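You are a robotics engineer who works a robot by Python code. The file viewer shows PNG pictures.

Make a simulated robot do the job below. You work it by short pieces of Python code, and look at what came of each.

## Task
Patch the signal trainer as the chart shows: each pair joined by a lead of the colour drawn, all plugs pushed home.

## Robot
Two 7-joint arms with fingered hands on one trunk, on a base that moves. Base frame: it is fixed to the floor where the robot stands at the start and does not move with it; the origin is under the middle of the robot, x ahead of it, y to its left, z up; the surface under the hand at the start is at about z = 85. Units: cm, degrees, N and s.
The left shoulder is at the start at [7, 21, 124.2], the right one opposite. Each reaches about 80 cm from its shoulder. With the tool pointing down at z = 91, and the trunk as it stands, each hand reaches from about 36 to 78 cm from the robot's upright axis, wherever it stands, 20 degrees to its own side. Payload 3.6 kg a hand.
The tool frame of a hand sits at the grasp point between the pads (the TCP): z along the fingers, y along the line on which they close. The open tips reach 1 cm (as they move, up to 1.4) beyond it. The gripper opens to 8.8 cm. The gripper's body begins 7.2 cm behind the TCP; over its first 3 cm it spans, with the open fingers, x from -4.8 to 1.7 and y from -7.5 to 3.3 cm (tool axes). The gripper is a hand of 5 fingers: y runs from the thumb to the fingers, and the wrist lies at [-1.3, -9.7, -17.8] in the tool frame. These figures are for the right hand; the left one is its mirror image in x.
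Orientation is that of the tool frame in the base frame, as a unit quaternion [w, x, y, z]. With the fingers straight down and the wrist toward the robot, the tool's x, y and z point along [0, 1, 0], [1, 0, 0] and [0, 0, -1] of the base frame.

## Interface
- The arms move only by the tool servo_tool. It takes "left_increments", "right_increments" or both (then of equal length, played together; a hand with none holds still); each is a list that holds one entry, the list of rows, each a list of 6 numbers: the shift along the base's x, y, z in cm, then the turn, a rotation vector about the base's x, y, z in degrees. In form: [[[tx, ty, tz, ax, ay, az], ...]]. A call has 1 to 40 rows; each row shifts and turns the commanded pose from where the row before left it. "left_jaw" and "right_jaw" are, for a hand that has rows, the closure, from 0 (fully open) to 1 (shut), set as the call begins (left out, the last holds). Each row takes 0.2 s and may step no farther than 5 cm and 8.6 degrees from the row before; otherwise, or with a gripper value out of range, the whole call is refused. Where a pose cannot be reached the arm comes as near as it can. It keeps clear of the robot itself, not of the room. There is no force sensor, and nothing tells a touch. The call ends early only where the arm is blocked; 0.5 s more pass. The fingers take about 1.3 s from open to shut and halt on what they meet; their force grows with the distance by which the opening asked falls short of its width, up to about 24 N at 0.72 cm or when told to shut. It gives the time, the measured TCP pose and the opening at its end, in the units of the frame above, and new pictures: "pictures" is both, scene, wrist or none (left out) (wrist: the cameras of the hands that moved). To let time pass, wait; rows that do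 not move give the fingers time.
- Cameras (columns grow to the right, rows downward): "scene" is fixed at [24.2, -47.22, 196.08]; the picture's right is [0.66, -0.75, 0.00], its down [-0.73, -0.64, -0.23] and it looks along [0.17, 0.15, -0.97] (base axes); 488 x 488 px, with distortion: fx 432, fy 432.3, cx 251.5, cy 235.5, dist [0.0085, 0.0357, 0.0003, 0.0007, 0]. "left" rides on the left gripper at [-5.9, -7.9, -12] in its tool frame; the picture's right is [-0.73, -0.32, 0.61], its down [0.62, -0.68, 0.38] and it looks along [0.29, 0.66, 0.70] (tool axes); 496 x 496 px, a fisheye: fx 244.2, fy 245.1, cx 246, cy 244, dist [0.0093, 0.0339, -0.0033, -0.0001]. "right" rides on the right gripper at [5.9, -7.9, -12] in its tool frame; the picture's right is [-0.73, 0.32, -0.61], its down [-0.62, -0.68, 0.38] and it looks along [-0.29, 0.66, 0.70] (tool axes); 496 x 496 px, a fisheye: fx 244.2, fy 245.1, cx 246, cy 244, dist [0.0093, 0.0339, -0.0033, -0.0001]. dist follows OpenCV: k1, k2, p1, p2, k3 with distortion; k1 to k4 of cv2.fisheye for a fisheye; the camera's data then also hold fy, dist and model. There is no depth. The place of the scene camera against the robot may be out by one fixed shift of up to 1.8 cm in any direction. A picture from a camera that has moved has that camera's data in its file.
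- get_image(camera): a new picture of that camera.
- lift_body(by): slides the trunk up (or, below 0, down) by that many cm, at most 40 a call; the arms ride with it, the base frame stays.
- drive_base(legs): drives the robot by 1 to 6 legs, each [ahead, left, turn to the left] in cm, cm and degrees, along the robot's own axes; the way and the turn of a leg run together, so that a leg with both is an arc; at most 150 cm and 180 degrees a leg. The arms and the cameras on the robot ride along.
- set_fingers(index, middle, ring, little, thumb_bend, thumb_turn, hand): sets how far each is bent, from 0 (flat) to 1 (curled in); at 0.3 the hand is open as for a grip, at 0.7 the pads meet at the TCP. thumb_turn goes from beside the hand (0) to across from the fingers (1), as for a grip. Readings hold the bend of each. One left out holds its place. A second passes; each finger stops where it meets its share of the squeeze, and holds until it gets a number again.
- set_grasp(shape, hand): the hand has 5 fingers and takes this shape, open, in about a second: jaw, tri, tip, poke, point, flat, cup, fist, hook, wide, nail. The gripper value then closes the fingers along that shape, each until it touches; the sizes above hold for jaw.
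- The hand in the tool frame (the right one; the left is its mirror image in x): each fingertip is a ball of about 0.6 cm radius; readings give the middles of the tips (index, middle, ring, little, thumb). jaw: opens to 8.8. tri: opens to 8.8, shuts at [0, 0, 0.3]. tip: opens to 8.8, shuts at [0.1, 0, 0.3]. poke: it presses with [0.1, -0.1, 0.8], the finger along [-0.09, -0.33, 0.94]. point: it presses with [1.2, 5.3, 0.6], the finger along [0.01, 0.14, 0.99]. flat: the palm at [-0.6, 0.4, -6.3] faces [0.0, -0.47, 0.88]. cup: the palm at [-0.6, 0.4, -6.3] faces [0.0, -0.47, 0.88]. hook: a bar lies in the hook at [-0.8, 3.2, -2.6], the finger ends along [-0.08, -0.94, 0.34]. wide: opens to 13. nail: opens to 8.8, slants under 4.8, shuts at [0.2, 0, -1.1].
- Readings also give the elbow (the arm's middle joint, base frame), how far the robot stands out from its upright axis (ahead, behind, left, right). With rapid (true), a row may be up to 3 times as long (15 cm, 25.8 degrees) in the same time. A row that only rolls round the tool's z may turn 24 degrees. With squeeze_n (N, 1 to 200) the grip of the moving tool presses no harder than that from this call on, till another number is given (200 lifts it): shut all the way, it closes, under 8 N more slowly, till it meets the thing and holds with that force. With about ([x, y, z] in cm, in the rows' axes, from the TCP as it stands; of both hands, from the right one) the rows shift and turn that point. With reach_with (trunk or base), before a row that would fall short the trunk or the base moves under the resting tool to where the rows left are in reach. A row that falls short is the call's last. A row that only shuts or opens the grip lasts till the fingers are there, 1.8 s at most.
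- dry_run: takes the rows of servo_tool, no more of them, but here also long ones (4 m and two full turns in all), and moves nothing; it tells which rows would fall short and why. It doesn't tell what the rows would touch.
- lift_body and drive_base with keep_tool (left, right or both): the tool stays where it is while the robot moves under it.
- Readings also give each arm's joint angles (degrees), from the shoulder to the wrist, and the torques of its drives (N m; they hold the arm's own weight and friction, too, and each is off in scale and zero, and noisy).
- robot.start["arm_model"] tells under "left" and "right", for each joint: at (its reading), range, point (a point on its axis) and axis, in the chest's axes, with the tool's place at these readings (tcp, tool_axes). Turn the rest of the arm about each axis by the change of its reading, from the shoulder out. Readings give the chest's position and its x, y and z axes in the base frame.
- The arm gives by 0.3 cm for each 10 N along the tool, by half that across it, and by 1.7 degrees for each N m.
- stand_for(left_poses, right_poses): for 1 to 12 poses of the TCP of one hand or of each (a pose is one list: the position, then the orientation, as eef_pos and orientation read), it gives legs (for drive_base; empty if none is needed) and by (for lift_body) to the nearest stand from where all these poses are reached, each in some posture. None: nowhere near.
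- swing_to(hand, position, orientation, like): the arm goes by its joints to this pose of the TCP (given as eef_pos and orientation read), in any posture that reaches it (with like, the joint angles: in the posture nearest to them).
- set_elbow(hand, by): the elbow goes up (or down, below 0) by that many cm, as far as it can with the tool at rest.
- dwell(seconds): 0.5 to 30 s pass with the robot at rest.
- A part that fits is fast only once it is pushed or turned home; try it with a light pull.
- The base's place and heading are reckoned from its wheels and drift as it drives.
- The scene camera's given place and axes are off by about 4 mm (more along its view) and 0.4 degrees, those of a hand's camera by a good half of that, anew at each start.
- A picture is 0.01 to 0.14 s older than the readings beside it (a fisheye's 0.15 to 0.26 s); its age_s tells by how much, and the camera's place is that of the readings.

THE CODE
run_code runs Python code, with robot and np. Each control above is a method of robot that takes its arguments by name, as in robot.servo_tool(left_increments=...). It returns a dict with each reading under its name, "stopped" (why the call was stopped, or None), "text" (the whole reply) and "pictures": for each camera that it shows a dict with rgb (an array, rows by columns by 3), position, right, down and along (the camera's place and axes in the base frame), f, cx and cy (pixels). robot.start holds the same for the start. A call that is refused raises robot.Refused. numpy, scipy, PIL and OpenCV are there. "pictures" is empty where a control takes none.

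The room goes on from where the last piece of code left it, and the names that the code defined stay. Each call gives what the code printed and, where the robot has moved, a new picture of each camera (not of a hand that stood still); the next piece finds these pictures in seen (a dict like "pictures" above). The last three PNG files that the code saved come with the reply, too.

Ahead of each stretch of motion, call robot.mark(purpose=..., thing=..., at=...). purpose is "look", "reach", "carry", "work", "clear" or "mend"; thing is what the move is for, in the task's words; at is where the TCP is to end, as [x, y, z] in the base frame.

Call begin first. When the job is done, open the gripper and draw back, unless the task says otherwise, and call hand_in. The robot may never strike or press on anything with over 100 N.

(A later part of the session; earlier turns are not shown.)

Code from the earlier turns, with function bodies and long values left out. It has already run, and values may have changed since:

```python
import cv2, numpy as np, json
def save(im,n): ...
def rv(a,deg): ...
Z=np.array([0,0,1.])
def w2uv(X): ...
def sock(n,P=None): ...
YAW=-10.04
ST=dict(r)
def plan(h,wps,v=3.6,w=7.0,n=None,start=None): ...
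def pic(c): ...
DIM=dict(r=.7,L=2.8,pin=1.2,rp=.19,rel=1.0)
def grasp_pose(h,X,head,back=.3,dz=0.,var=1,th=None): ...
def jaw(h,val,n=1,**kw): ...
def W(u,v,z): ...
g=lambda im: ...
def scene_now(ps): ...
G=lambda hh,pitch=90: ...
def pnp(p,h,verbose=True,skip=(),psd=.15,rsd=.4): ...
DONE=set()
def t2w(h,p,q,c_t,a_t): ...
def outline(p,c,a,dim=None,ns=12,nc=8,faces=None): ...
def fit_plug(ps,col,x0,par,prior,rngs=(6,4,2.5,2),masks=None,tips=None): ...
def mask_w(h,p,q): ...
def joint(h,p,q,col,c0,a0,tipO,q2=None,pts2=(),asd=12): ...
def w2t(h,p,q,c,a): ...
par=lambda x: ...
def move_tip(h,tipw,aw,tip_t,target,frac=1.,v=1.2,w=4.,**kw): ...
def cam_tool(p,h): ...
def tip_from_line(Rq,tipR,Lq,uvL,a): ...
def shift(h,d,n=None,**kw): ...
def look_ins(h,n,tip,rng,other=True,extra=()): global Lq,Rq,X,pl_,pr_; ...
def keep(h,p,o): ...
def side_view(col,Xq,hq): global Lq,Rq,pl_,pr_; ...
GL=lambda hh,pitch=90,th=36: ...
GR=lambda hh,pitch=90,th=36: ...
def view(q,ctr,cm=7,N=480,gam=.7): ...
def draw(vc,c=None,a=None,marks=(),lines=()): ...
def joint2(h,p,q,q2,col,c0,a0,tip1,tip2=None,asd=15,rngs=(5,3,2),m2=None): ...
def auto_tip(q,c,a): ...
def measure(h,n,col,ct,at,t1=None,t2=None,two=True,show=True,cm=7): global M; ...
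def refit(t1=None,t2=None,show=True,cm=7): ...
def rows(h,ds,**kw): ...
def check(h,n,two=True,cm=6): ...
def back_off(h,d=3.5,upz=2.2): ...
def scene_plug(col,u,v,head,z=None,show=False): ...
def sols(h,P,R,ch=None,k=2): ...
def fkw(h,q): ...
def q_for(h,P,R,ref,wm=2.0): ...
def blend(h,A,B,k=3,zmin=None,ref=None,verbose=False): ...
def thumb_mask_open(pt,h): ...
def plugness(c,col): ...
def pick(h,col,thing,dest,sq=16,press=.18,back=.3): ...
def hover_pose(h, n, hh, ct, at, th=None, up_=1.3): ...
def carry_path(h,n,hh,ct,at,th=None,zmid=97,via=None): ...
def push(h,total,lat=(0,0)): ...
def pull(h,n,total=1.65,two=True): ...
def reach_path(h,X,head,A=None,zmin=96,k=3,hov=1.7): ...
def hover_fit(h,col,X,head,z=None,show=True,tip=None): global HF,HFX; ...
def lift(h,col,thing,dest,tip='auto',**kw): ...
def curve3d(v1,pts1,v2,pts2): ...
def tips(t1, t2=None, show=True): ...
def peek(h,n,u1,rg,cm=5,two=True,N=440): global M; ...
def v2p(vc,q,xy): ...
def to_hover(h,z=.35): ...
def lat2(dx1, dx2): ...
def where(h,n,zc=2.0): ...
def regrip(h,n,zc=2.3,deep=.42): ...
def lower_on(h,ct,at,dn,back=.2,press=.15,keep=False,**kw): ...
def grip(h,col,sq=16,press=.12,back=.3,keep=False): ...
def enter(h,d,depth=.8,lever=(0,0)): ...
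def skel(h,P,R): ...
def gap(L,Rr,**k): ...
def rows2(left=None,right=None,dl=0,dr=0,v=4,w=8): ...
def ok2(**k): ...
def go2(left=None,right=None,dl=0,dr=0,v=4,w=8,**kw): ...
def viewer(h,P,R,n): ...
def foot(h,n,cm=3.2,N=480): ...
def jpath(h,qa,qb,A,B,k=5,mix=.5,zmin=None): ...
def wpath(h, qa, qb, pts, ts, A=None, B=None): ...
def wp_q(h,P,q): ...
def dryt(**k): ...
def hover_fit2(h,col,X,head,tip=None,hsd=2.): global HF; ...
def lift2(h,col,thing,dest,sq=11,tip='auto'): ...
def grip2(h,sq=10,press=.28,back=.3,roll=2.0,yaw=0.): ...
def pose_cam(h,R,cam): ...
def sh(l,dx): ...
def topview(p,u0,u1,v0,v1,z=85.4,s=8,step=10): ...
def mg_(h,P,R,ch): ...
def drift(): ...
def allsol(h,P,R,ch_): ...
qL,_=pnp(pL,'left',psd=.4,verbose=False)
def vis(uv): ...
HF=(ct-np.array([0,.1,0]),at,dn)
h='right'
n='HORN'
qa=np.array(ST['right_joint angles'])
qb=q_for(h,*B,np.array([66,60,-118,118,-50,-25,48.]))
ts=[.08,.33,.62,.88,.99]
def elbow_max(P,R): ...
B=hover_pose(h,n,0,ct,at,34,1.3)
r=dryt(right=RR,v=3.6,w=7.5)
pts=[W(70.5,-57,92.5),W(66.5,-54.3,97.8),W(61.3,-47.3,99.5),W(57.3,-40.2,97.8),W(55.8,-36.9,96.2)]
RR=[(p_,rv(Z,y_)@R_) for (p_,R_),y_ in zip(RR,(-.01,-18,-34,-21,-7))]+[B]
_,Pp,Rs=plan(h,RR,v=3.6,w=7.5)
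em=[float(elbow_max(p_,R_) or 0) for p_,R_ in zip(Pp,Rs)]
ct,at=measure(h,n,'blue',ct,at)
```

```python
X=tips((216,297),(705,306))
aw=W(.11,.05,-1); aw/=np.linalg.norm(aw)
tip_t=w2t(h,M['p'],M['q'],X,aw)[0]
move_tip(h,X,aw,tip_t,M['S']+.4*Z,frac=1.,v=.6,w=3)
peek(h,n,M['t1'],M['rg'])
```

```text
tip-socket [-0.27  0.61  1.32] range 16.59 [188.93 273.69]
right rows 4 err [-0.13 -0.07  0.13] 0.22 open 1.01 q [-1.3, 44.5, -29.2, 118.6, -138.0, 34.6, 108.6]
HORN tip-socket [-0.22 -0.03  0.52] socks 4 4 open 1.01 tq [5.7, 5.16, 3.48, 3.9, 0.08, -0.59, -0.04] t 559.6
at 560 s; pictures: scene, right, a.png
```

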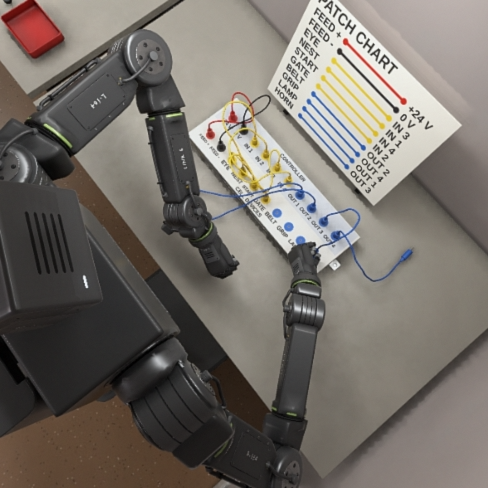

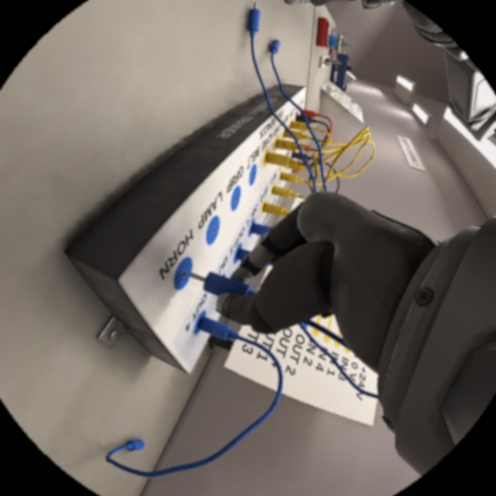

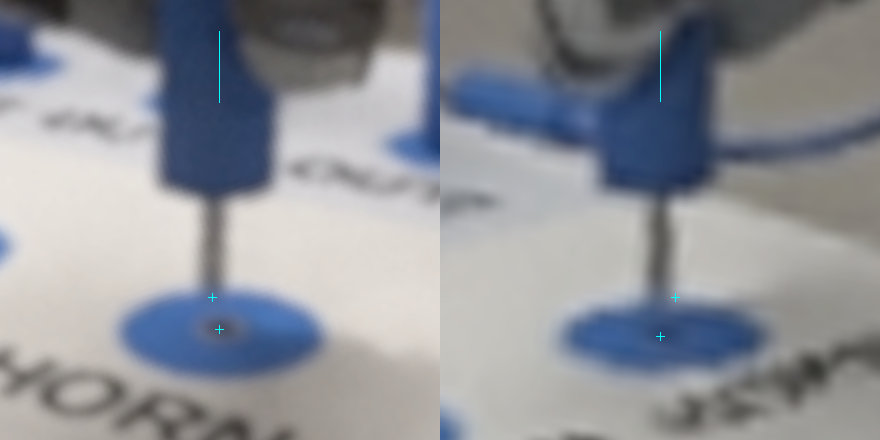

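```python
robot.mark(purpose='work',thing='blue plug into HORN',at=[float(x) for x in sock(n)+[0,0,1.9]])
enter(h,np.r_[lat2(-8,-4),-.42],depth=.85); save(check(h,n),'a.png'); print(ST['right_fingertips'][0],ST['right_fingertips'][4])
```

```text
corr uv [ 0.03 -0.09]
HORN open 1.07 tq [3.79, 4.96, 2.68, 2.58, 0.1, 0.02, 0.06] z 92.72 t 561.2
[0.12, 0.95, 0.32] [0.19, -1.13, 0.2]
at 561 s; pictures: scene, right, a.png
```

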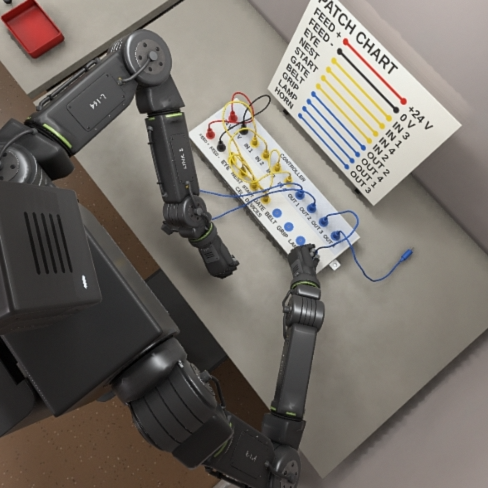

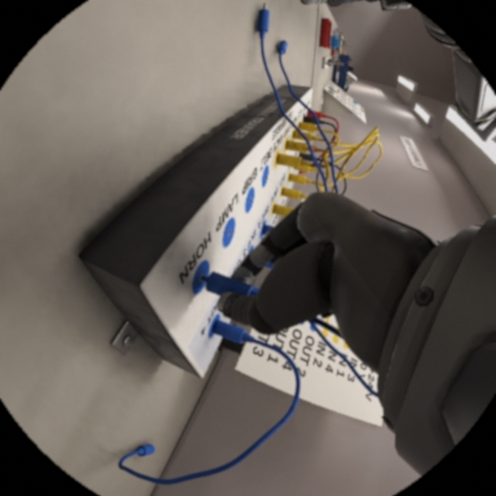

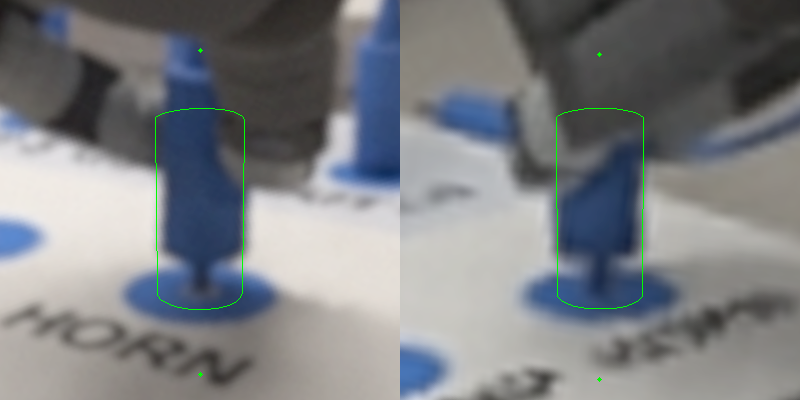

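```python
push(h,2.0,(-.04,.06)); save(check(h,n),'a.png'); save(foot(h,n,N=400),'b.png')
```

```text
HORN open 0.82 tq [-2.61, 4.61, -2.29, -3.9, 0.24, 2.46, 0.27] z 91.54 t 562.4
at 562 s; pictures: scene, right, a.png, b.png
```

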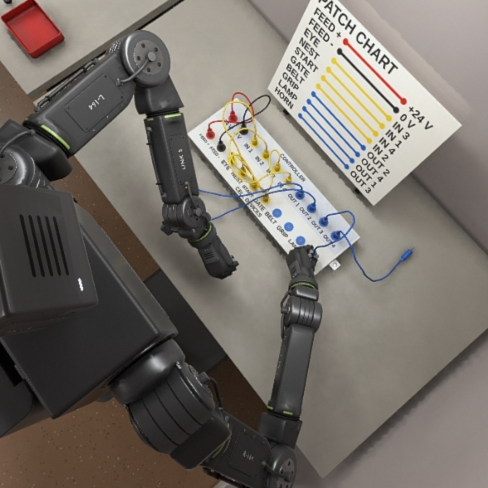

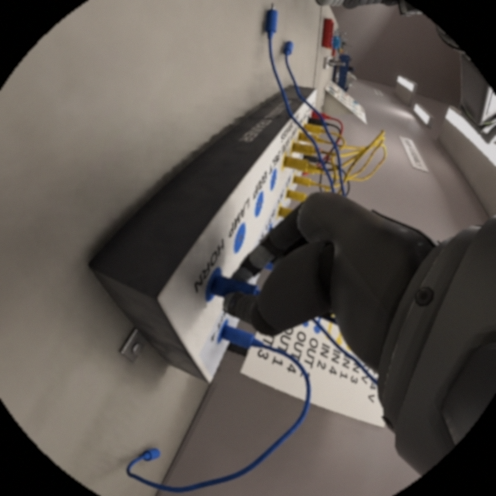

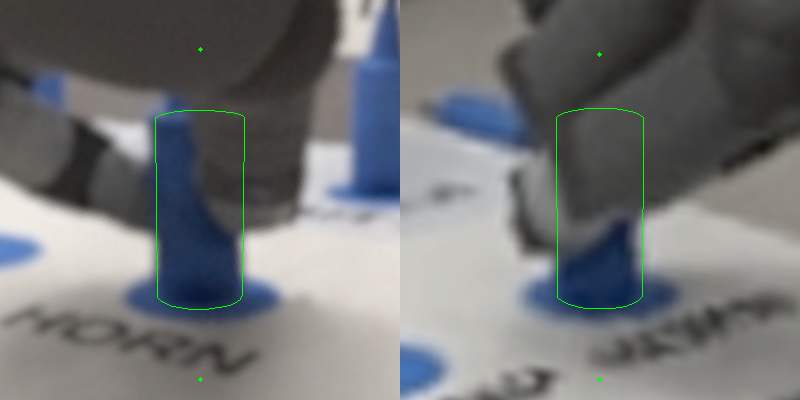

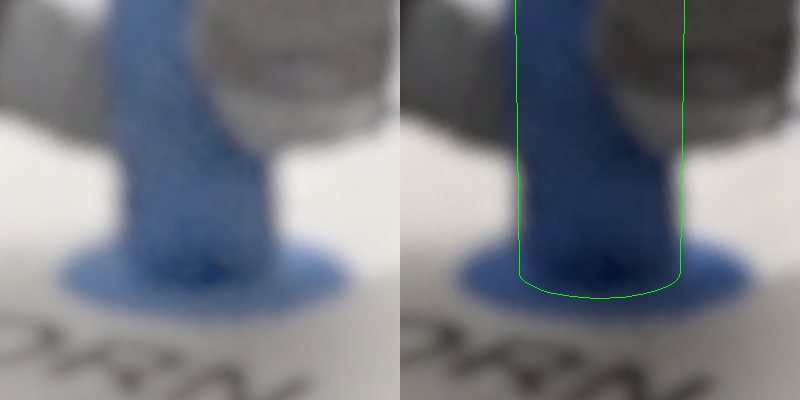

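```python
rows(h,[W(0,-.04,-.3)],squeeze_n=24); save(check(h,n),'a.png'); save(foot(h,n,N=400),'b.png')
```

```text
HORN open 0.82 tq [-3.12, 5.43, -2.5, -5.16, 0.16, 2.8, 0.27] z 91.27 t 563.2
at 563 s; pictures: scene, a.png, b.png
```

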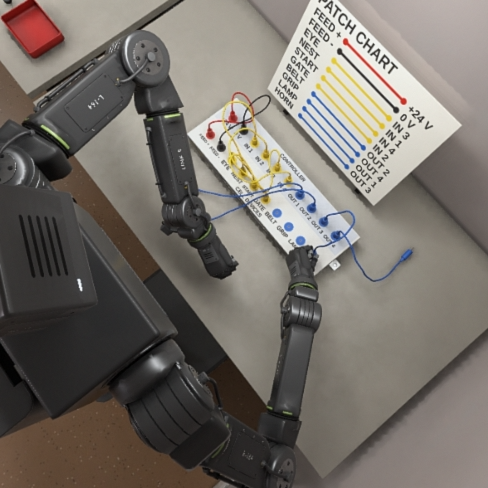

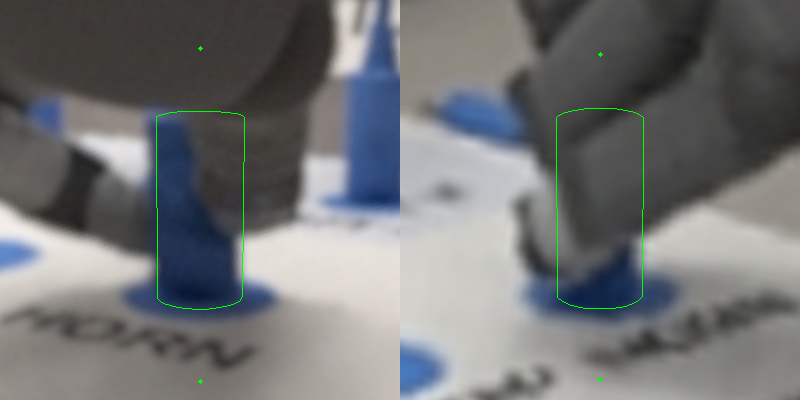

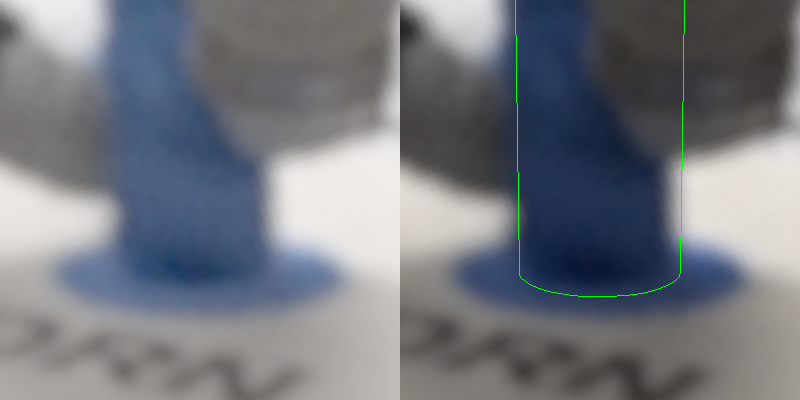

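```python
save(pull(h,n,1.85),'a.png'); save(foot(h,n,N=400),'b.png')
```

```text
HORN open 0.93 tq [8.61, 5.18, 6.43, 6.31, -0.18, -1.77, -0.18] z 91.91 t 564.3
at 564 s; pictures: scene, right, a.png, b.png
```

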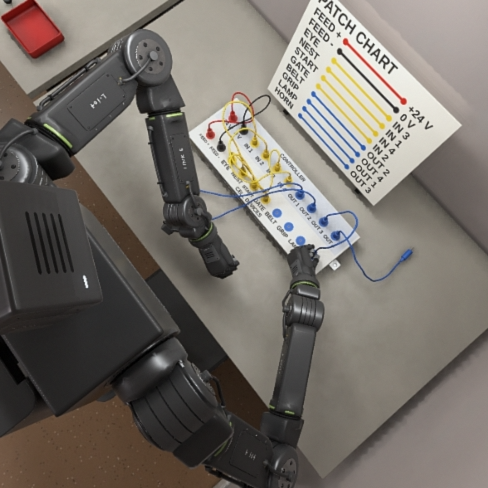

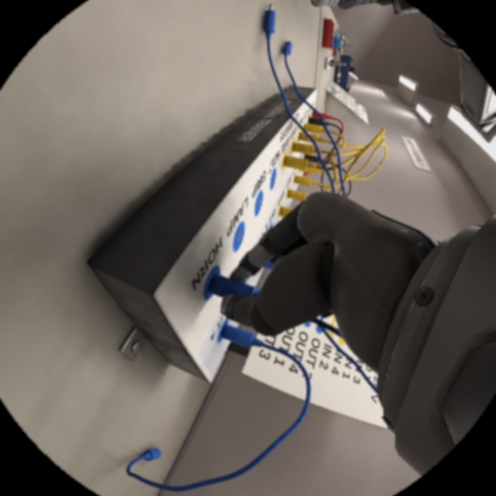

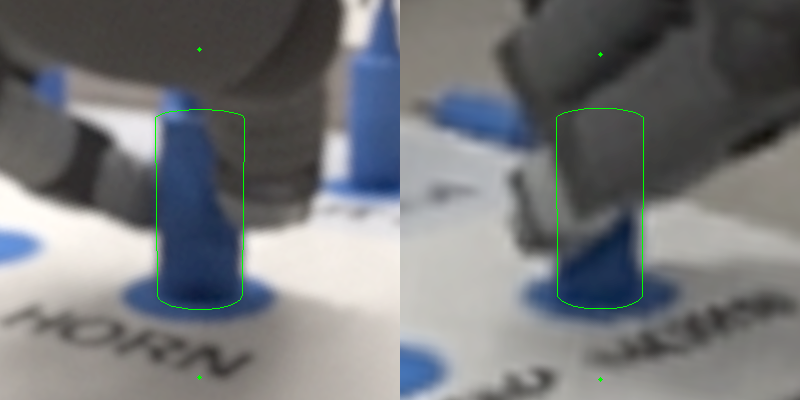

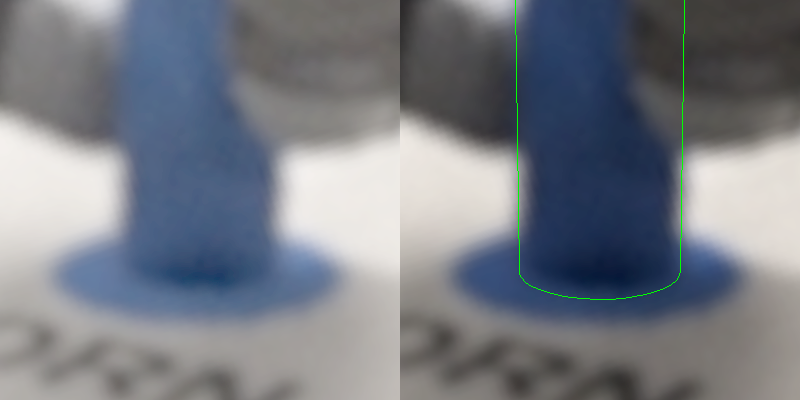

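```python
DONE.add('HORN')
def feet(q,names,cm=4.6,N=330):
    ims=[]
    for s_ in names:
        S=sock(s_); v=view(q,S+1.4*Z,cm,N,gam=.55); im=draw(v,S+Z*DIM['L']/2,-Z); cv2.putText(im,s_,(4,14),0,.5,(255,0,255),1)
        ims.append(np.vstack([v['rgb'],im]))
    return np.hstack(ims)
save(feet(qL,['IN4','OUT1','OUT2','OUT3']),'a.png')
qR,_=pnp(pic('right'),'right',psd=.4,verbose=False); save(feet(qR,['HORN','OUT4','OUT1','GATE']),'b.png')
```

```text
at 564 s; pictures: a.png, b.png
```

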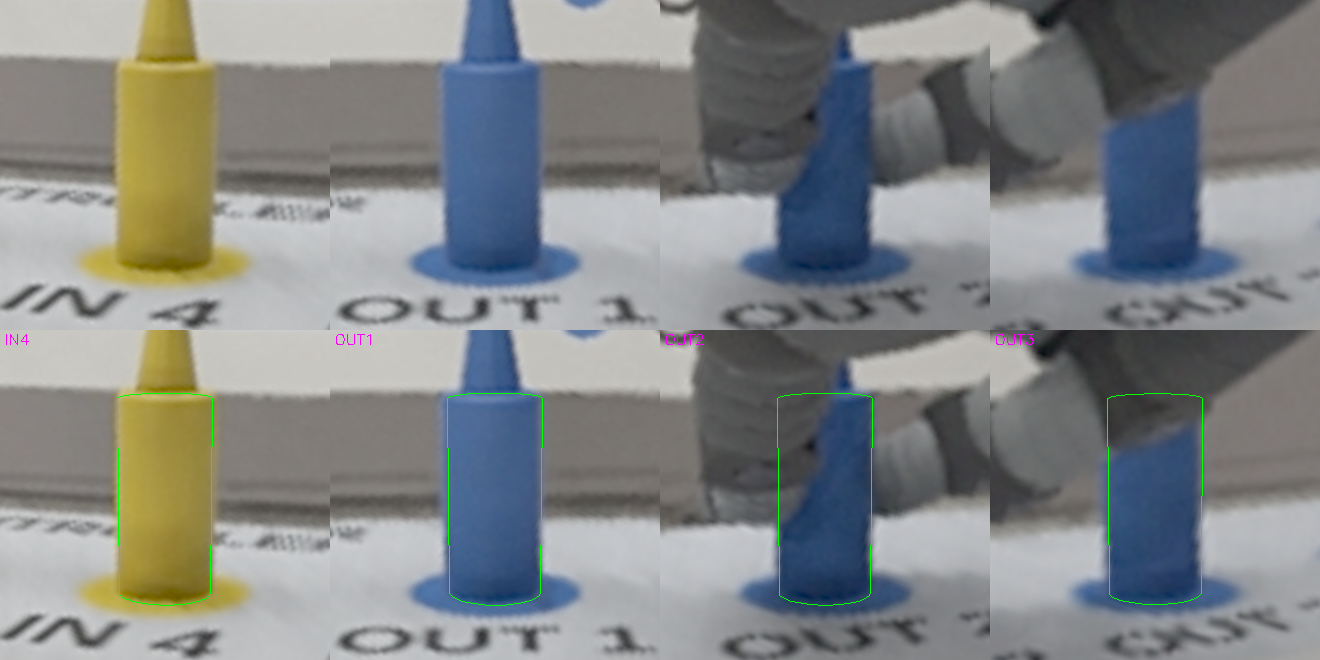

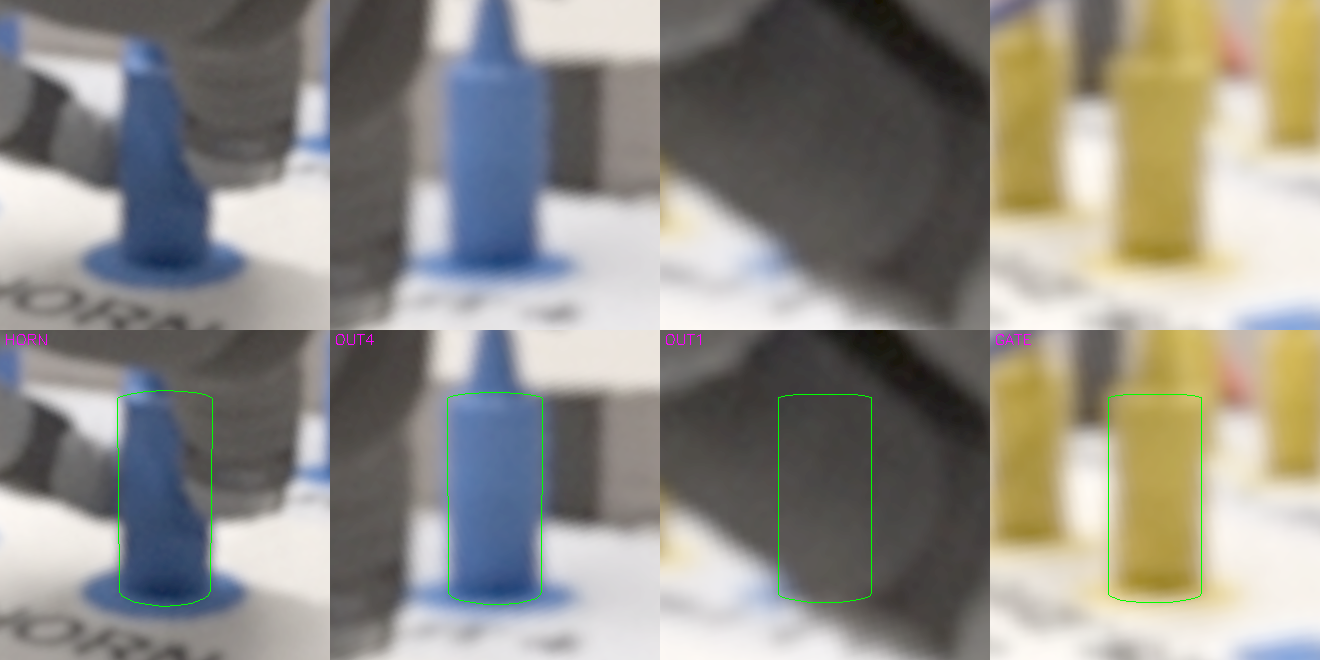

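```python
h='right'; XB3,HB3=scene_plug('blue',76.05,-51.3,6)
Pg,Rg=grasp_pose(h,XB3,7+YAW,back=.3,th=31)
A=back_off(h,3.5,2.5); qa=np.array(ST['right_joint angles']); qb=q_for(h,Pg+2*Z,Rg,np.array([70,23,-122,53,-139,57,-16.]),wm=.5); print(qa,qb)
pts=[W(56,-42,98.5),W(64,-48,102),W(73,-51.5,99),W(75.5,-51.5,92.5)]; ts=[.15,.45,.8,.97]
RR=[A]+[wp_q(h,p_,qa+(qb-qa)*t) for p_,t in zip(pts,ts)]+[(Pg+2.2*Z,Rg)]
_,Pp,Rs=plan(h,RR,v=4,w=8); em=[float(elbow_max(p_,R_) or 0) for p_,R_ in zip(Pp,Rs)]; print(em)
for p_,R_ in RR:
    s=skel(h,p_,R_); print(w2uv(p_),'z',w2uv(R_[:,2]),'y',w2uv(R_[:,1]),'wrist',w2uv(s[4]),'cam',w2uv(s[5]))
print(dryt(right=RR,v=4,w=8))
```

```text
plug uvz [ 76.05 -51.34  85.76] head(table) 5.7 n 34 rms 0.15 sd [0.04 0.02 0.02 1.67]
[  -2.1   43.2  -29.9  115.4 -136.9   32.2  105.3] [  73.71   25.95 -123.18   59.8  -140.31   58.99  -14.33]
[-67.6, -68.2, -69.2, -69.7, -70.0, -70.3, -70.5, -70.7, -70.8, -70.8, -70.7, -70.6, -70.5, -70.3, -70.2, -69.8, -69.3, -68.7, -68.0, -67.2, -66.4, -65.5, -64.6, -63.6, -62.4, -60.9, -59.1, -56.8, -55.2]
[ 52.54 -36.49  94.41] z [ 0.76 -0.03 -0.65] y [-0.    1.   -0.05] wrist [ 39.93 -45.59 107.47] cam [ 39.62 -44.25  98.16]
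[ 56.  -42.   98.5] z [ 0.91  0.04 -0.41] y [-0.3   0.75 -0.59] wrist [ 43.09 -49.06 112.5 ] cam [ 45.77 -52.28 104.07]
[ 64. -48. 102.] z [ 0.95  0.22 -0.24] y [-0.25  0.05 -0.97] wrist [ 49.36 -51.12 115.73] cam [ 55.82 -56.78 111.86]
[ 73.  -51.5  99. ] z [ 0.77  0.34 -0.53] y [-0.09 -0.77 -0.63] wrist [ 59.29 -49.44 113.85] cam [ 68.14 -52.65 113.71]
[ 75.5 -51.5  92.5] z [ 0.56  0.18 -0.81] y [ 0.1  -0.98 -0.14] wrist [ 63.44 -45.08 107.53] cam [ 72.79 -45.8  106.69]
[ 75.61 -51.39  88.19] z [ 0.51  0.06 -0.86] y [ 0.12 -0.99  0.  ] wrist [ 64.23 -43.02 102.78] cam [ 73.54 -43.69 101.51]
OK 28
at 564 s; pictures: scene
```

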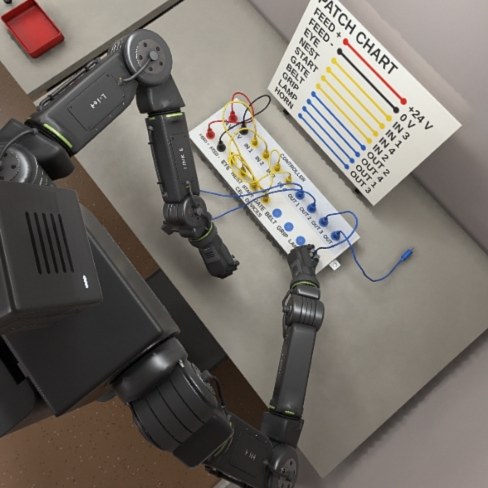

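```python
pts=[W(55.5,-42,97),W(64,-48,100),W(73,-51.5,98),W(75.5,-51.5,92.5)]; ts=[.1,.4,.8,.97]
RR=[wp_q(h,p_,qa+(qb-qa)*t) for p_,t in zip(pts,ts)]
RR=[A]+[(p_,rv(Z,y_)@R_) for (p_,R_),y_ in zip(RR,(-14,-24,-12,-2))]+[(Pg+2.2*Z,Rg)]
_,Pp,Rs=plan(h,RR,v=4,w=8); em=[float(elbow_max(p_,R_) or 0) for p_,R_ in zip(Pp,Rs)]; print(em)
for p_,R_ in RR:
    s=skel(h,p_,R_); print(w2uv(p_),'wrist',w2uv(s[4]),'cam',w2uv(s[5]))
r=dryt(right=RR,v=4,w=8); print(r)
if r.startswith('OK') and min(em)>-70.15:
    robot.mark(purpose='clear',thing='blue plug in HORN',at=[float(x) for x in A[0]])
    jaw(h,.69)
    robot.mark(purpose='reach',thing='blue lead plug for GRIP',at=[float(x) for x in Pg])
    go2(right=RR,v=4,w=8); print(ST['stands out'])
    hover_fit(h,'blue',XB3,HB3)
    save(topview(scene_now(pic('scene')),45,85,-68,-20,s=15,step=10),'b.png')
```

```text
[-67.6, -68.2, -69.2, -69.5, -69.6, -69.6, -69.6, -69.3, -69.0, -68.5, -68.0, -67.7, -67.4, -67.2, -66.8, -66.5, -66.0, -65.5, -65.0, -64.4, -63.8, -63.2, -62.5, -61.9, -61.0, -60.0, -58.7, -56.7, -55.2]
[ 52.54 -36.49  94.41] wrist [ 39.93 -45.59 107.47] cam [ 39.62 -44.25  98.16]
[ 55.5 -42.   97. ] wrist [ 41.42 -45.91 111.11] cam [ 42.51 -48.75 102.19]
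[ 64. -48. 100.] wrist [ 49.61 -45.02 114.02] cam [ 52.42 -52.64 109.25]
[ 73.  -51.5  98. ] wrist [ 60.26 -46.51 113.01] cam [ 68.22 -51.54 112.78]
[ 75.5 -51.5  92.5] wrist [ 63.67 -44.67 107.53] cam [ 72.99 -45.71 106.69]
[ 75.61 -51.39  88.19] wrist [ 64.23 -43.02 102.78] cam [ 73.54 -43.69 101.51]
OK 28
right open 2.68 tips [0.05, 1.97, 0.41] [-0.03, -2.05, 0.18] bend [0.57, 0.93, 0.95, 0.97, 0.57, 1.0] None
right rows 28 err [-0.02 -0.08  0.01] 0.33 open 2.68 q [65.8, 30.0, -105.2, 62.2, -151.1, 65.1, -21.1]
[66.1, 26.7, 37.2, 41.2]
plug [ 75.89 -51.28  85.72] head 5.7 tool [-1.02 -0.09  2.21] n 22 rms 0.18 tip [193.7  286.19]
at 573 s; pictures: scene, right, a.png, b.png
```

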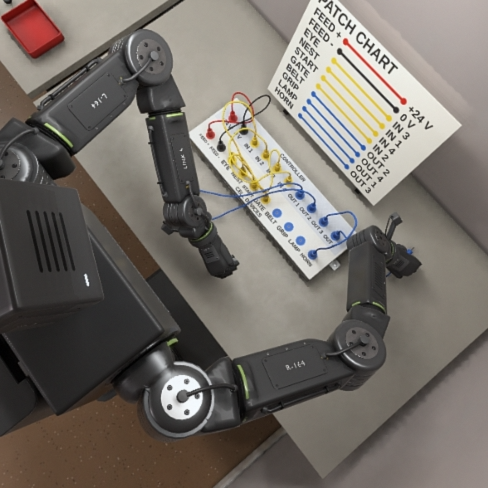

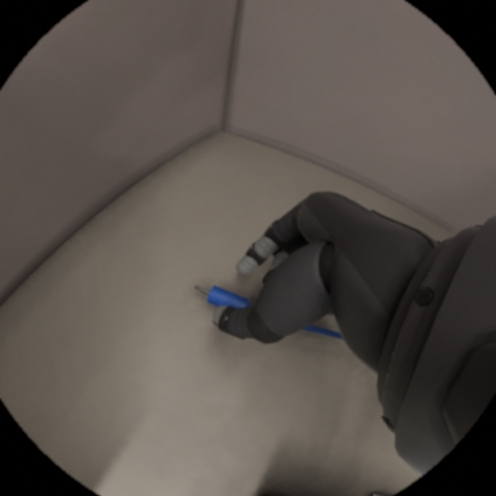

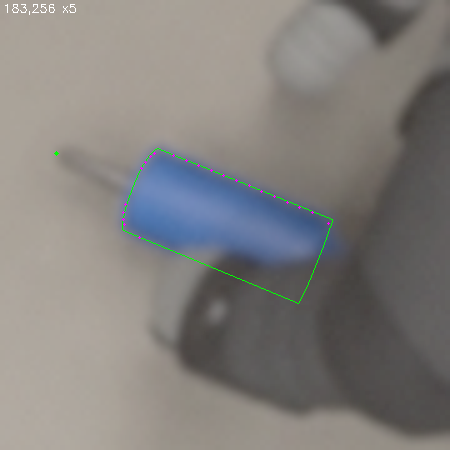

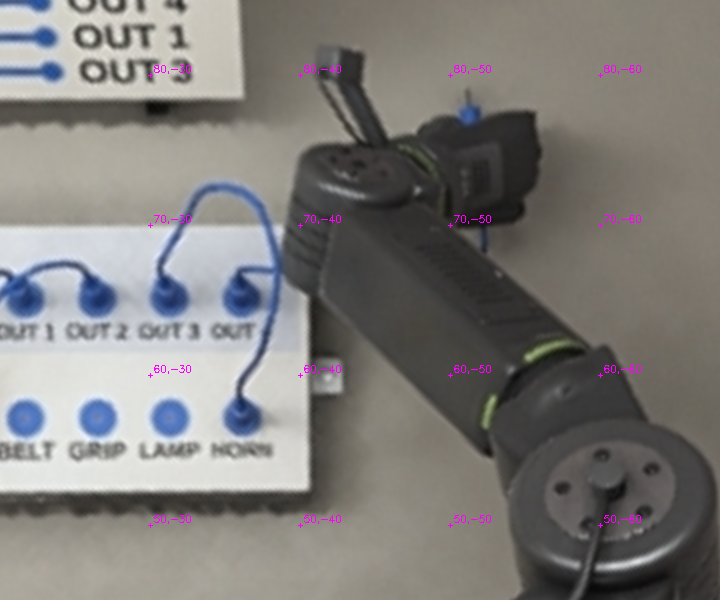

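```python
ct,at,dn=HF; HF=(ct-np.array([0,.1,0]),at,dn)
im=grip2('right',press=.3,back=.3,roll=1); save(im,'b.png')
```

```text
right rows 5 err [0.09 0.2  0.28] 0.43 open 2.63 q [63.2, 26.4, -105.8, 56.2, -152.4, 63.3, -20.2]
dtq [-3.45  0.57 -1.26 -0.13  0.53 -0.31 -0.17] z 86.0 y dip 0.017434426131374546
right open 0.67 tips [0.09, 0.72, 0.3] [0.38, -1.3, 0.3] bend [0.69, 0.98, 0.99, 1.0, 0.65, 1.0] None
open 0.67 dtq [-3.54  1.42 -1.49 -0.7   0.42  0.07 -0.17]
at 576 s; pictures: scene, right, b.png
```

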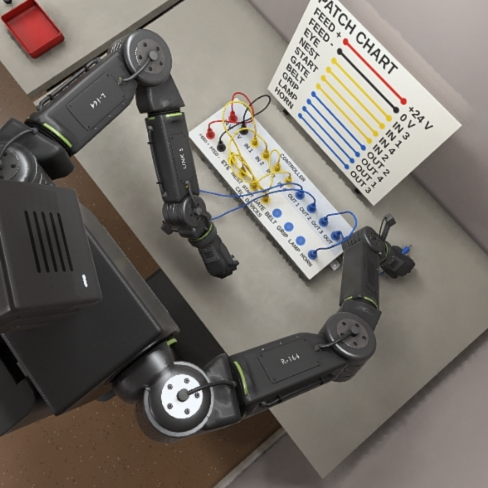

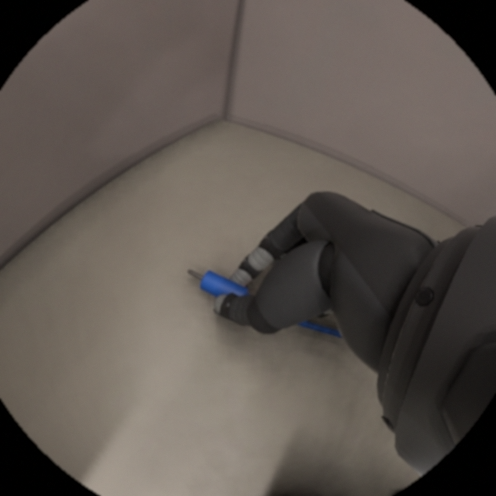

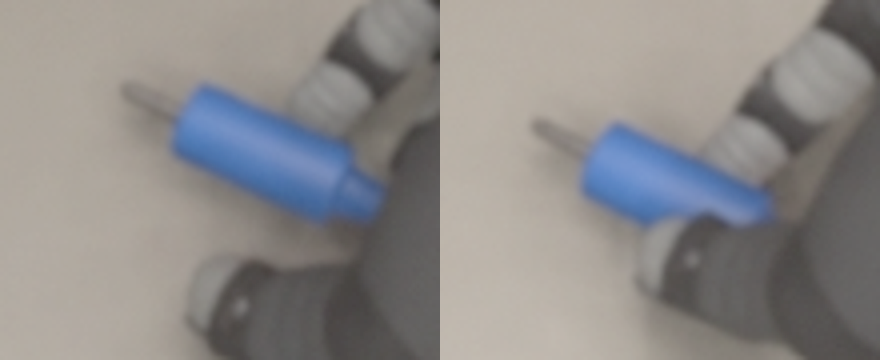

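```python
h='right'; n='GRIP'
TH=31; ct,at=lift2(h,'blue','blue lead plug for GRIP',n,sq=12); TH=38
qL,_=pnp(pic('left'),'left',psd=.4,verbose=False); Sc=scene_now(pic('scene'))
V1=view(qL,W(61,-33,97),26,650); V2=view(Sc,W(61,-33,97),26,650); save(np.hstack([V1['rgb'],V2['rgb']]),'b.png')
```

```text
open 0.52 [0.2, 0.77, 0.46] [0.28, -1.25, 0.31]
in hand c [ 0.31 -0.39  0.77] a [ 0.85 -0.02  0.52] dang [ 0.59 -1.2 ] n 25 rms 0.24 | ahead 0.53, outward 0.26, y -0.38 sd [0.03 0.07 0.12 1.03 0.7 ] tip [185.02 274.34]
at 577 s; pictures: scene, right, a.png, b.png
```

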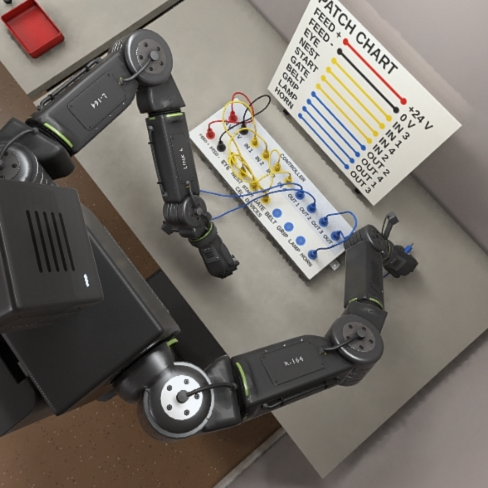

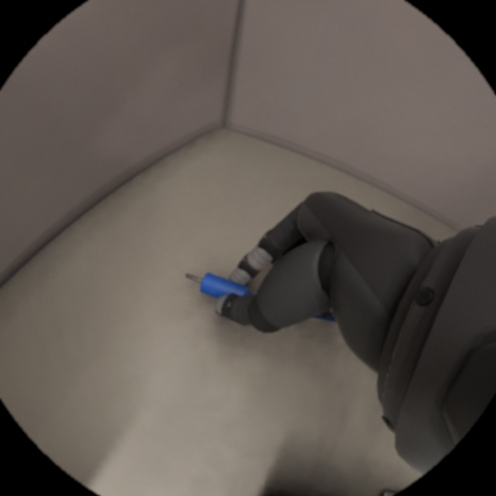

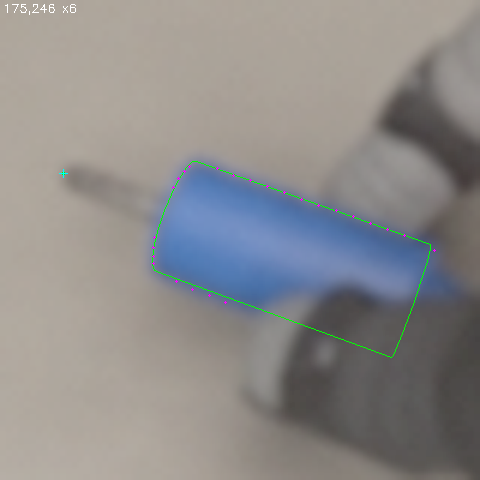

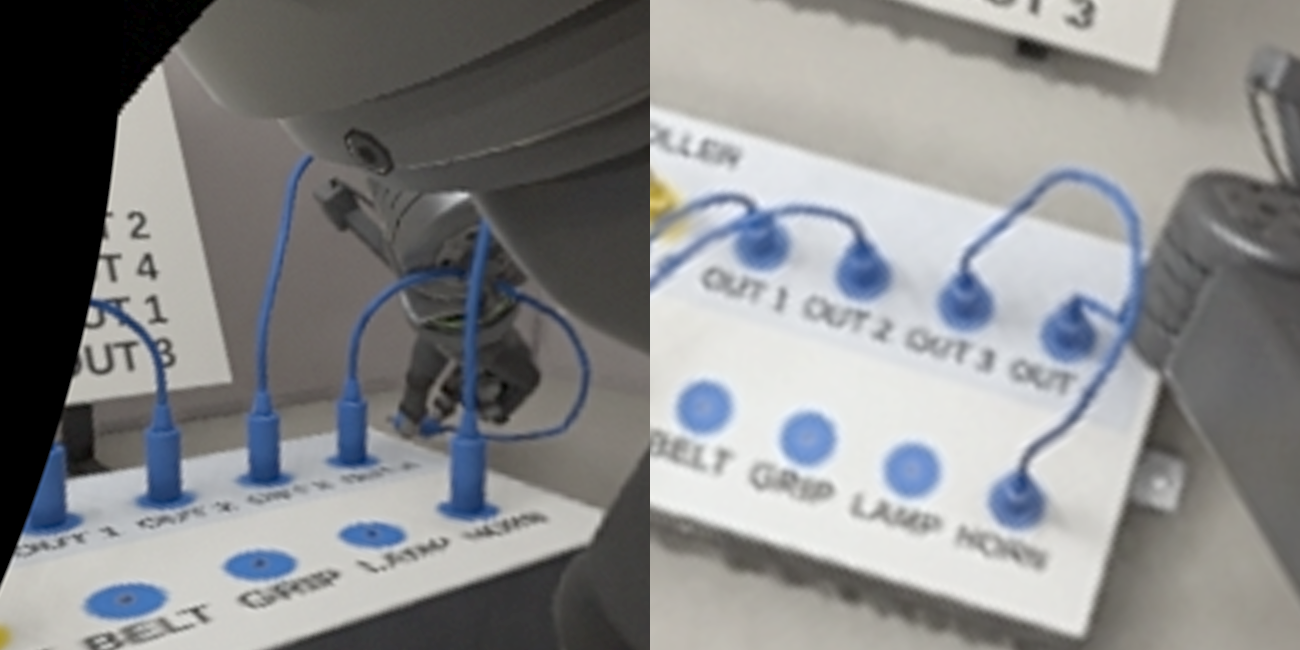

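```python
ct=np.array([.5,-.42,.5]); at=np.array([.81,.03,.59]); at/=np.linalg.norm(at)
hh=13; B=hover_pose(h,n,hh,ct,at,37,1.4); qa=np.array(ST['right_joint angles']); print(qa,sols(h,*B))
qb=q_for(h,*B,np.array([10,45,-45,112,-140,25,110.])); print(qb)
pts=[W(74.5,-52,93),W(67,-52,99),W(57,-46.5,101),W(51.3,-38,100),W(51.8,-30.5,98),W(54.8,-27.3,96.2)]; ts=[.05,.3,.62,.88,.98,1]
RR=[wp_q(h,p_,qa+(qb-qa)*t) for p_,t in zip(pts,ts)]
RR=[(p_,rv(Z,y_)@R_) for (p_,R_),y_ in zip(RR,(-2,-18,-32,-22,-6,-1))]+[B]
_,Pp,Rs=plan(h,RR,v=3.6,w=7.5); em=[float(elbow_max(p_,R_) or 0) for p_,R_ in zip(Pp,Rs)]; print(em)
for p_,R_ in RR:
    a=w2uv(R_@at); s=skel(h,p_,R_); print(w2uv(p_),'pin head %.0f dip %.0f'%(np.degrees(np.arctan2(a[1],a[0])),np.degrees(np.arcsin(-a[2]))),'wrist',w2uv(s[4]),'cam',w2uv(s[5]))
ok2(right=RR,v=3.6,w=7.5)
```

```text
[  65.9   28.3 -107.5   60.6 -150.8   65.   -19.7] [[66, 49, -112, 115, -24, -20, 23, 29], [10, 39, -42, 115, -132, 34, 99, 29]]
[  13.3    41.51  -46.97  115.41 -134.15   30.79  104.6 ]
[-54.6, -56.4, -59.0, -61.0, -62.3, -63.4, -64.2, -64.9, -65.6, -66.2, -66.8, -67.4, -67.9, -68.2, -68.5, -68.6, -68.7, -68.7, -68.6, -68.7, -69.0, -69.2, -69.4, -69.3, -69.1, -68.7, -68.1, -66.7, -65.1, -64.3]
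[ 74.5 -52.   93. ] pin head 2 dip -1 wrist [ 62.13 -45.36 107.68] cam [ 71.46 -46.53 107.22]
[ 67. -52.  99.] pin head -39 dip -6 wrist [ 53.86 -46.85 113.61] cam [ 60.78 -53.23 113.18]
[ 57.  -46.5 101. ] pin head -74 dip 20 wrist [ 43.38 -42.92 115.64] cam [ 45.86 -50.71 110.96]
[ 51.3 -38.  100. ] pin head -75 dip 58 wrist [ 37.45 -42.3  114.22] cam [ 38.99 -45.66 105.56]
[ 51.8 -30.5  98. ] pin head -60 dip 83 wrist [ 40.1  -41.56 110.39] cam [ 40.77 -41.01 101.01]
[ 54.8 -27.3  96.2] pin head 92 dip 89 wrist [ 43.77 -39.78 107.83] cam [ 43.84 -38.05  98.57]
[ 55.95 -26.84  94.98] pin head 131 dip 88 wrist [ 45.04 -39.31 106.73] cam [ 44.93 -37.49  97.49]
rows 29 gap [31, 31, 32, 32, 32, 31, 31, 31, 30, 30, 30, 29, 29, 27, 26, 25, 23, 21, 20, 18, 17, 16, 14, 13, 12, 12, 11, 11, 12, 13]
right hand would fall short: row 21 (row 21: joint 5 at its end (1 is at the shoulder); short by 1.1 cm and 4.0 degrees; another posture of the arm reaches the last pose; with reach_with the robot looks for a place from which the rows are in reach)
at 577 s; pictures: scene
```

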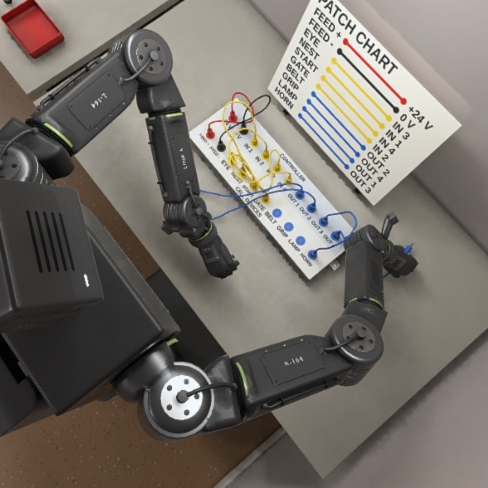

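```python
cands=[]
for qb_ in (qb,np.array([66,49,-112,115,-24,-20,23.]),np.array([40,52,-80,115,-100,12,85.])):
    base=[wp_q(h,p_,qa+(qb_-qa)*t) for p_,t in zip(pts,ts)]
    for k in (1,.6,.3):
        RR=[(p_,rv(Z,y_*k)@R_) for (p_,R_),y_ in zip(base,(-2,-18,-32,-22,-6,-1))]+[B]
        _,Pp,Rs=plan(h,RR,v=3.6,w=7.5); em=min(float(elbow_max(p_,R_) or 0) for p_,R_ in list(zip(Pp,Rs))[8::2])
        r=dryt(right=RR,v=3.6,w=7.5); print(len(cands),np.round(qb_),k,em,r[:70]); cands.append(RR)
```

```text
0 [  13.   42.  -47.  115. -134.   31.  105.] 1 -69.4 right hand would fall short: row 21 (row 21: joint 5 at its end (1 is 
1 [  13.   42.  -47.  115. -134.   31.  105.] 0.6 -70.4 OK 28
2 [  13.   42.  -47.  115. -134.   31.  105.] 0.3 -71.1 OK 28
3 [  66.   49. -112.  115.  -24.  -20.   23.] 1 -71.5 OK 32
4 [  66.   49. -112.  115.  -24.  -20.   23.] 0.6 -71.9 OK 31
5 [  66.   49. -112.  115.  -24.  -20.   23.] 0.3 -72.2 OK 30
6 [  40.   52.  -80.  115. -100.   12.   85.] 1 -70.7 OK 31
7 [  40.   52.  -80.  115. -100.   12.   85.] 0.6 -71.5 OK 30
8 [  40.   52.  -80.  115. -100.   12.   85.] 0.3 -71.8 OK 29
at 577 s; pictures: scene
```

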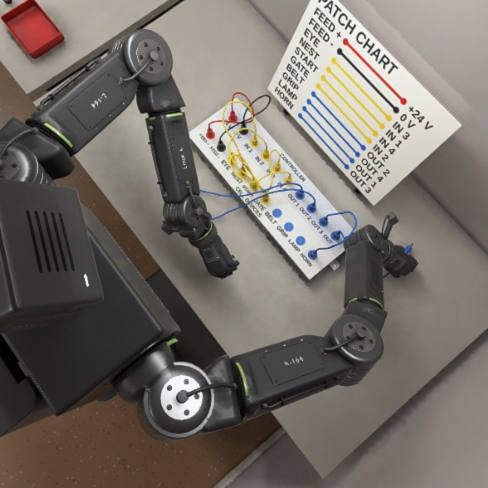

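```python
pts=[W(74.5,-52,93),W(67,-52,98),W(57,-46,99.5),W(51.6,-37.5,98.8),W(52,-30.5,97.5),W(54.8,-27.3,96.2)]
base=[wp_q(h,p_,qa+(qb-qa)*t) for p_,t in zip(pts,ts)]; sel=None
for k in (.85,.75,.68,.6):
    RR=[(p_,rv(Z,y_*k)@R_) for (p_,R_),y_ in zip(base,(-2,-18,-32,-22,-6,-1))]+[B]
    _,Pp,Rs=plan(h,RR,v=3.6,w=7.5); em=min(float(elbow_max(p_,R_) or 0) for p_,R_ in list(zip(Pp,Rs))[8:])
    r=dryt(right=RR,v=3.6,w=7.5); print(k,em,r[:70])
    if r.startswith('OK') and em>-70.15: sel=RR
if sel:
    robot.mark(purpose='carry',thing='blue lead plug for GRIP',at=[float(x) for x in B[0]])
    go2(right=sel,v=3.6,w=7.5); print(ST['stands out'])
    ct,at=measure(h,n,'blue',ct,at)
    save(topview(scene_now(pic('scene')),40,80,-55,-5,s=15,step=10),'b.png')
```

```text
0.85 -69.4 OK 29
0.75 -69.7 OK 29
0.68 -69.8 OK 29
0.6 -70.0 OK 28
right rows 28 err [ 0.11 -0.17  0.16] 0.06 open 0.51 q [26.3, 47.4, -63.9, 115.4, -145.6, 23.4, 124.8]
[46.9, 26.7, 37.2, 49.1]
GRIP tip-socket [-0.08  0.64  1.48] axis [-0.09  0.04 -0.99] tilt 6 | tool [ 0.34 -0.5   0.54] [0.84 0.06 0.54] n 36 rms 0.41 socks 3 3 open 0.51 tq [7.47, 3.21, 4.61, 3.83, -0.06, -0.61, -0.01] t 583.4
at 583 s; pictures: scene, right, a.png, b.png
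```

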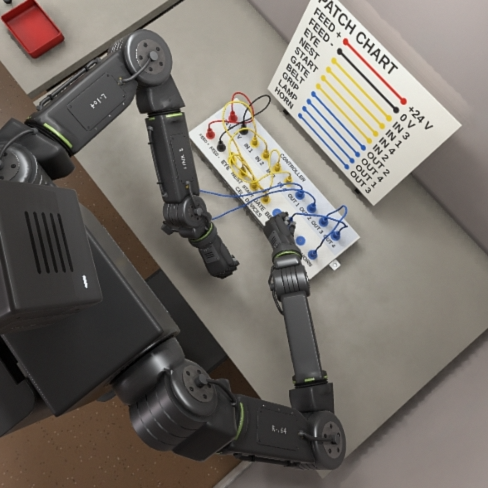

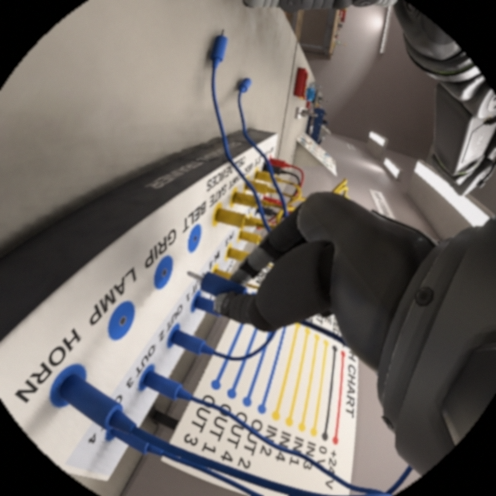

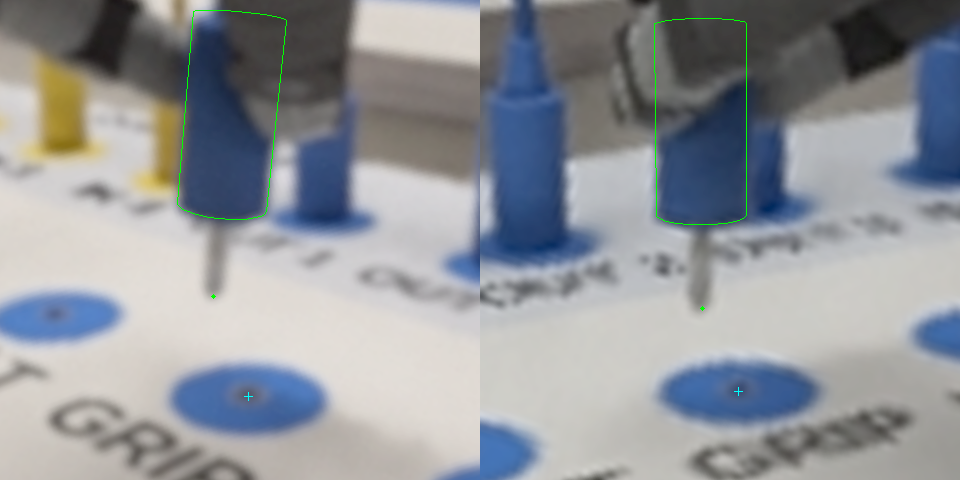

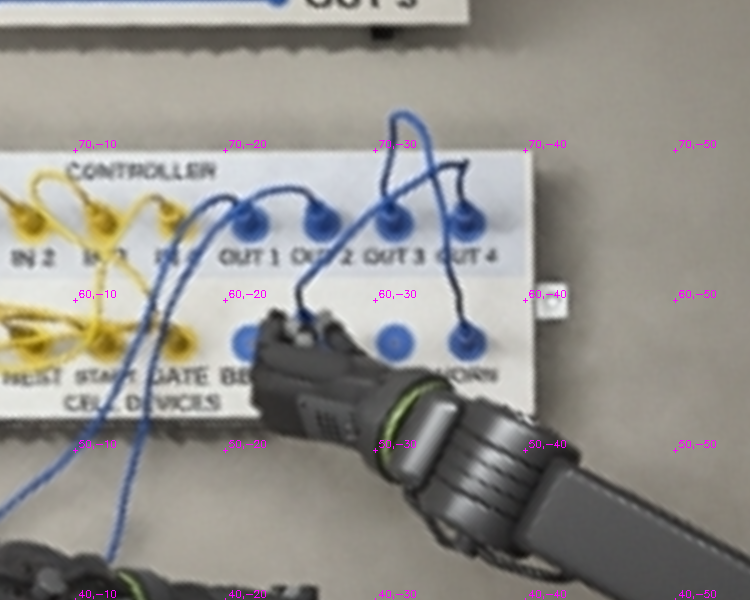

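```python
tips((213,296),(701,309))
to_hover(h,.32); peek(h,n,M['t1'],M['rg'])
```

```text
tip-socket [-0.07  0.66  1.47] range 16.60 [186.93 272.18]
GRIP tip-socket [-0.02  0.07  0.48] socks 3 3 open 0.62 tq [7.29, 2.94, 4.64, 3.52, -0.06, -0.64, 0.0] t 584.4
at 584 s; pictures: scene, right, a.png
```

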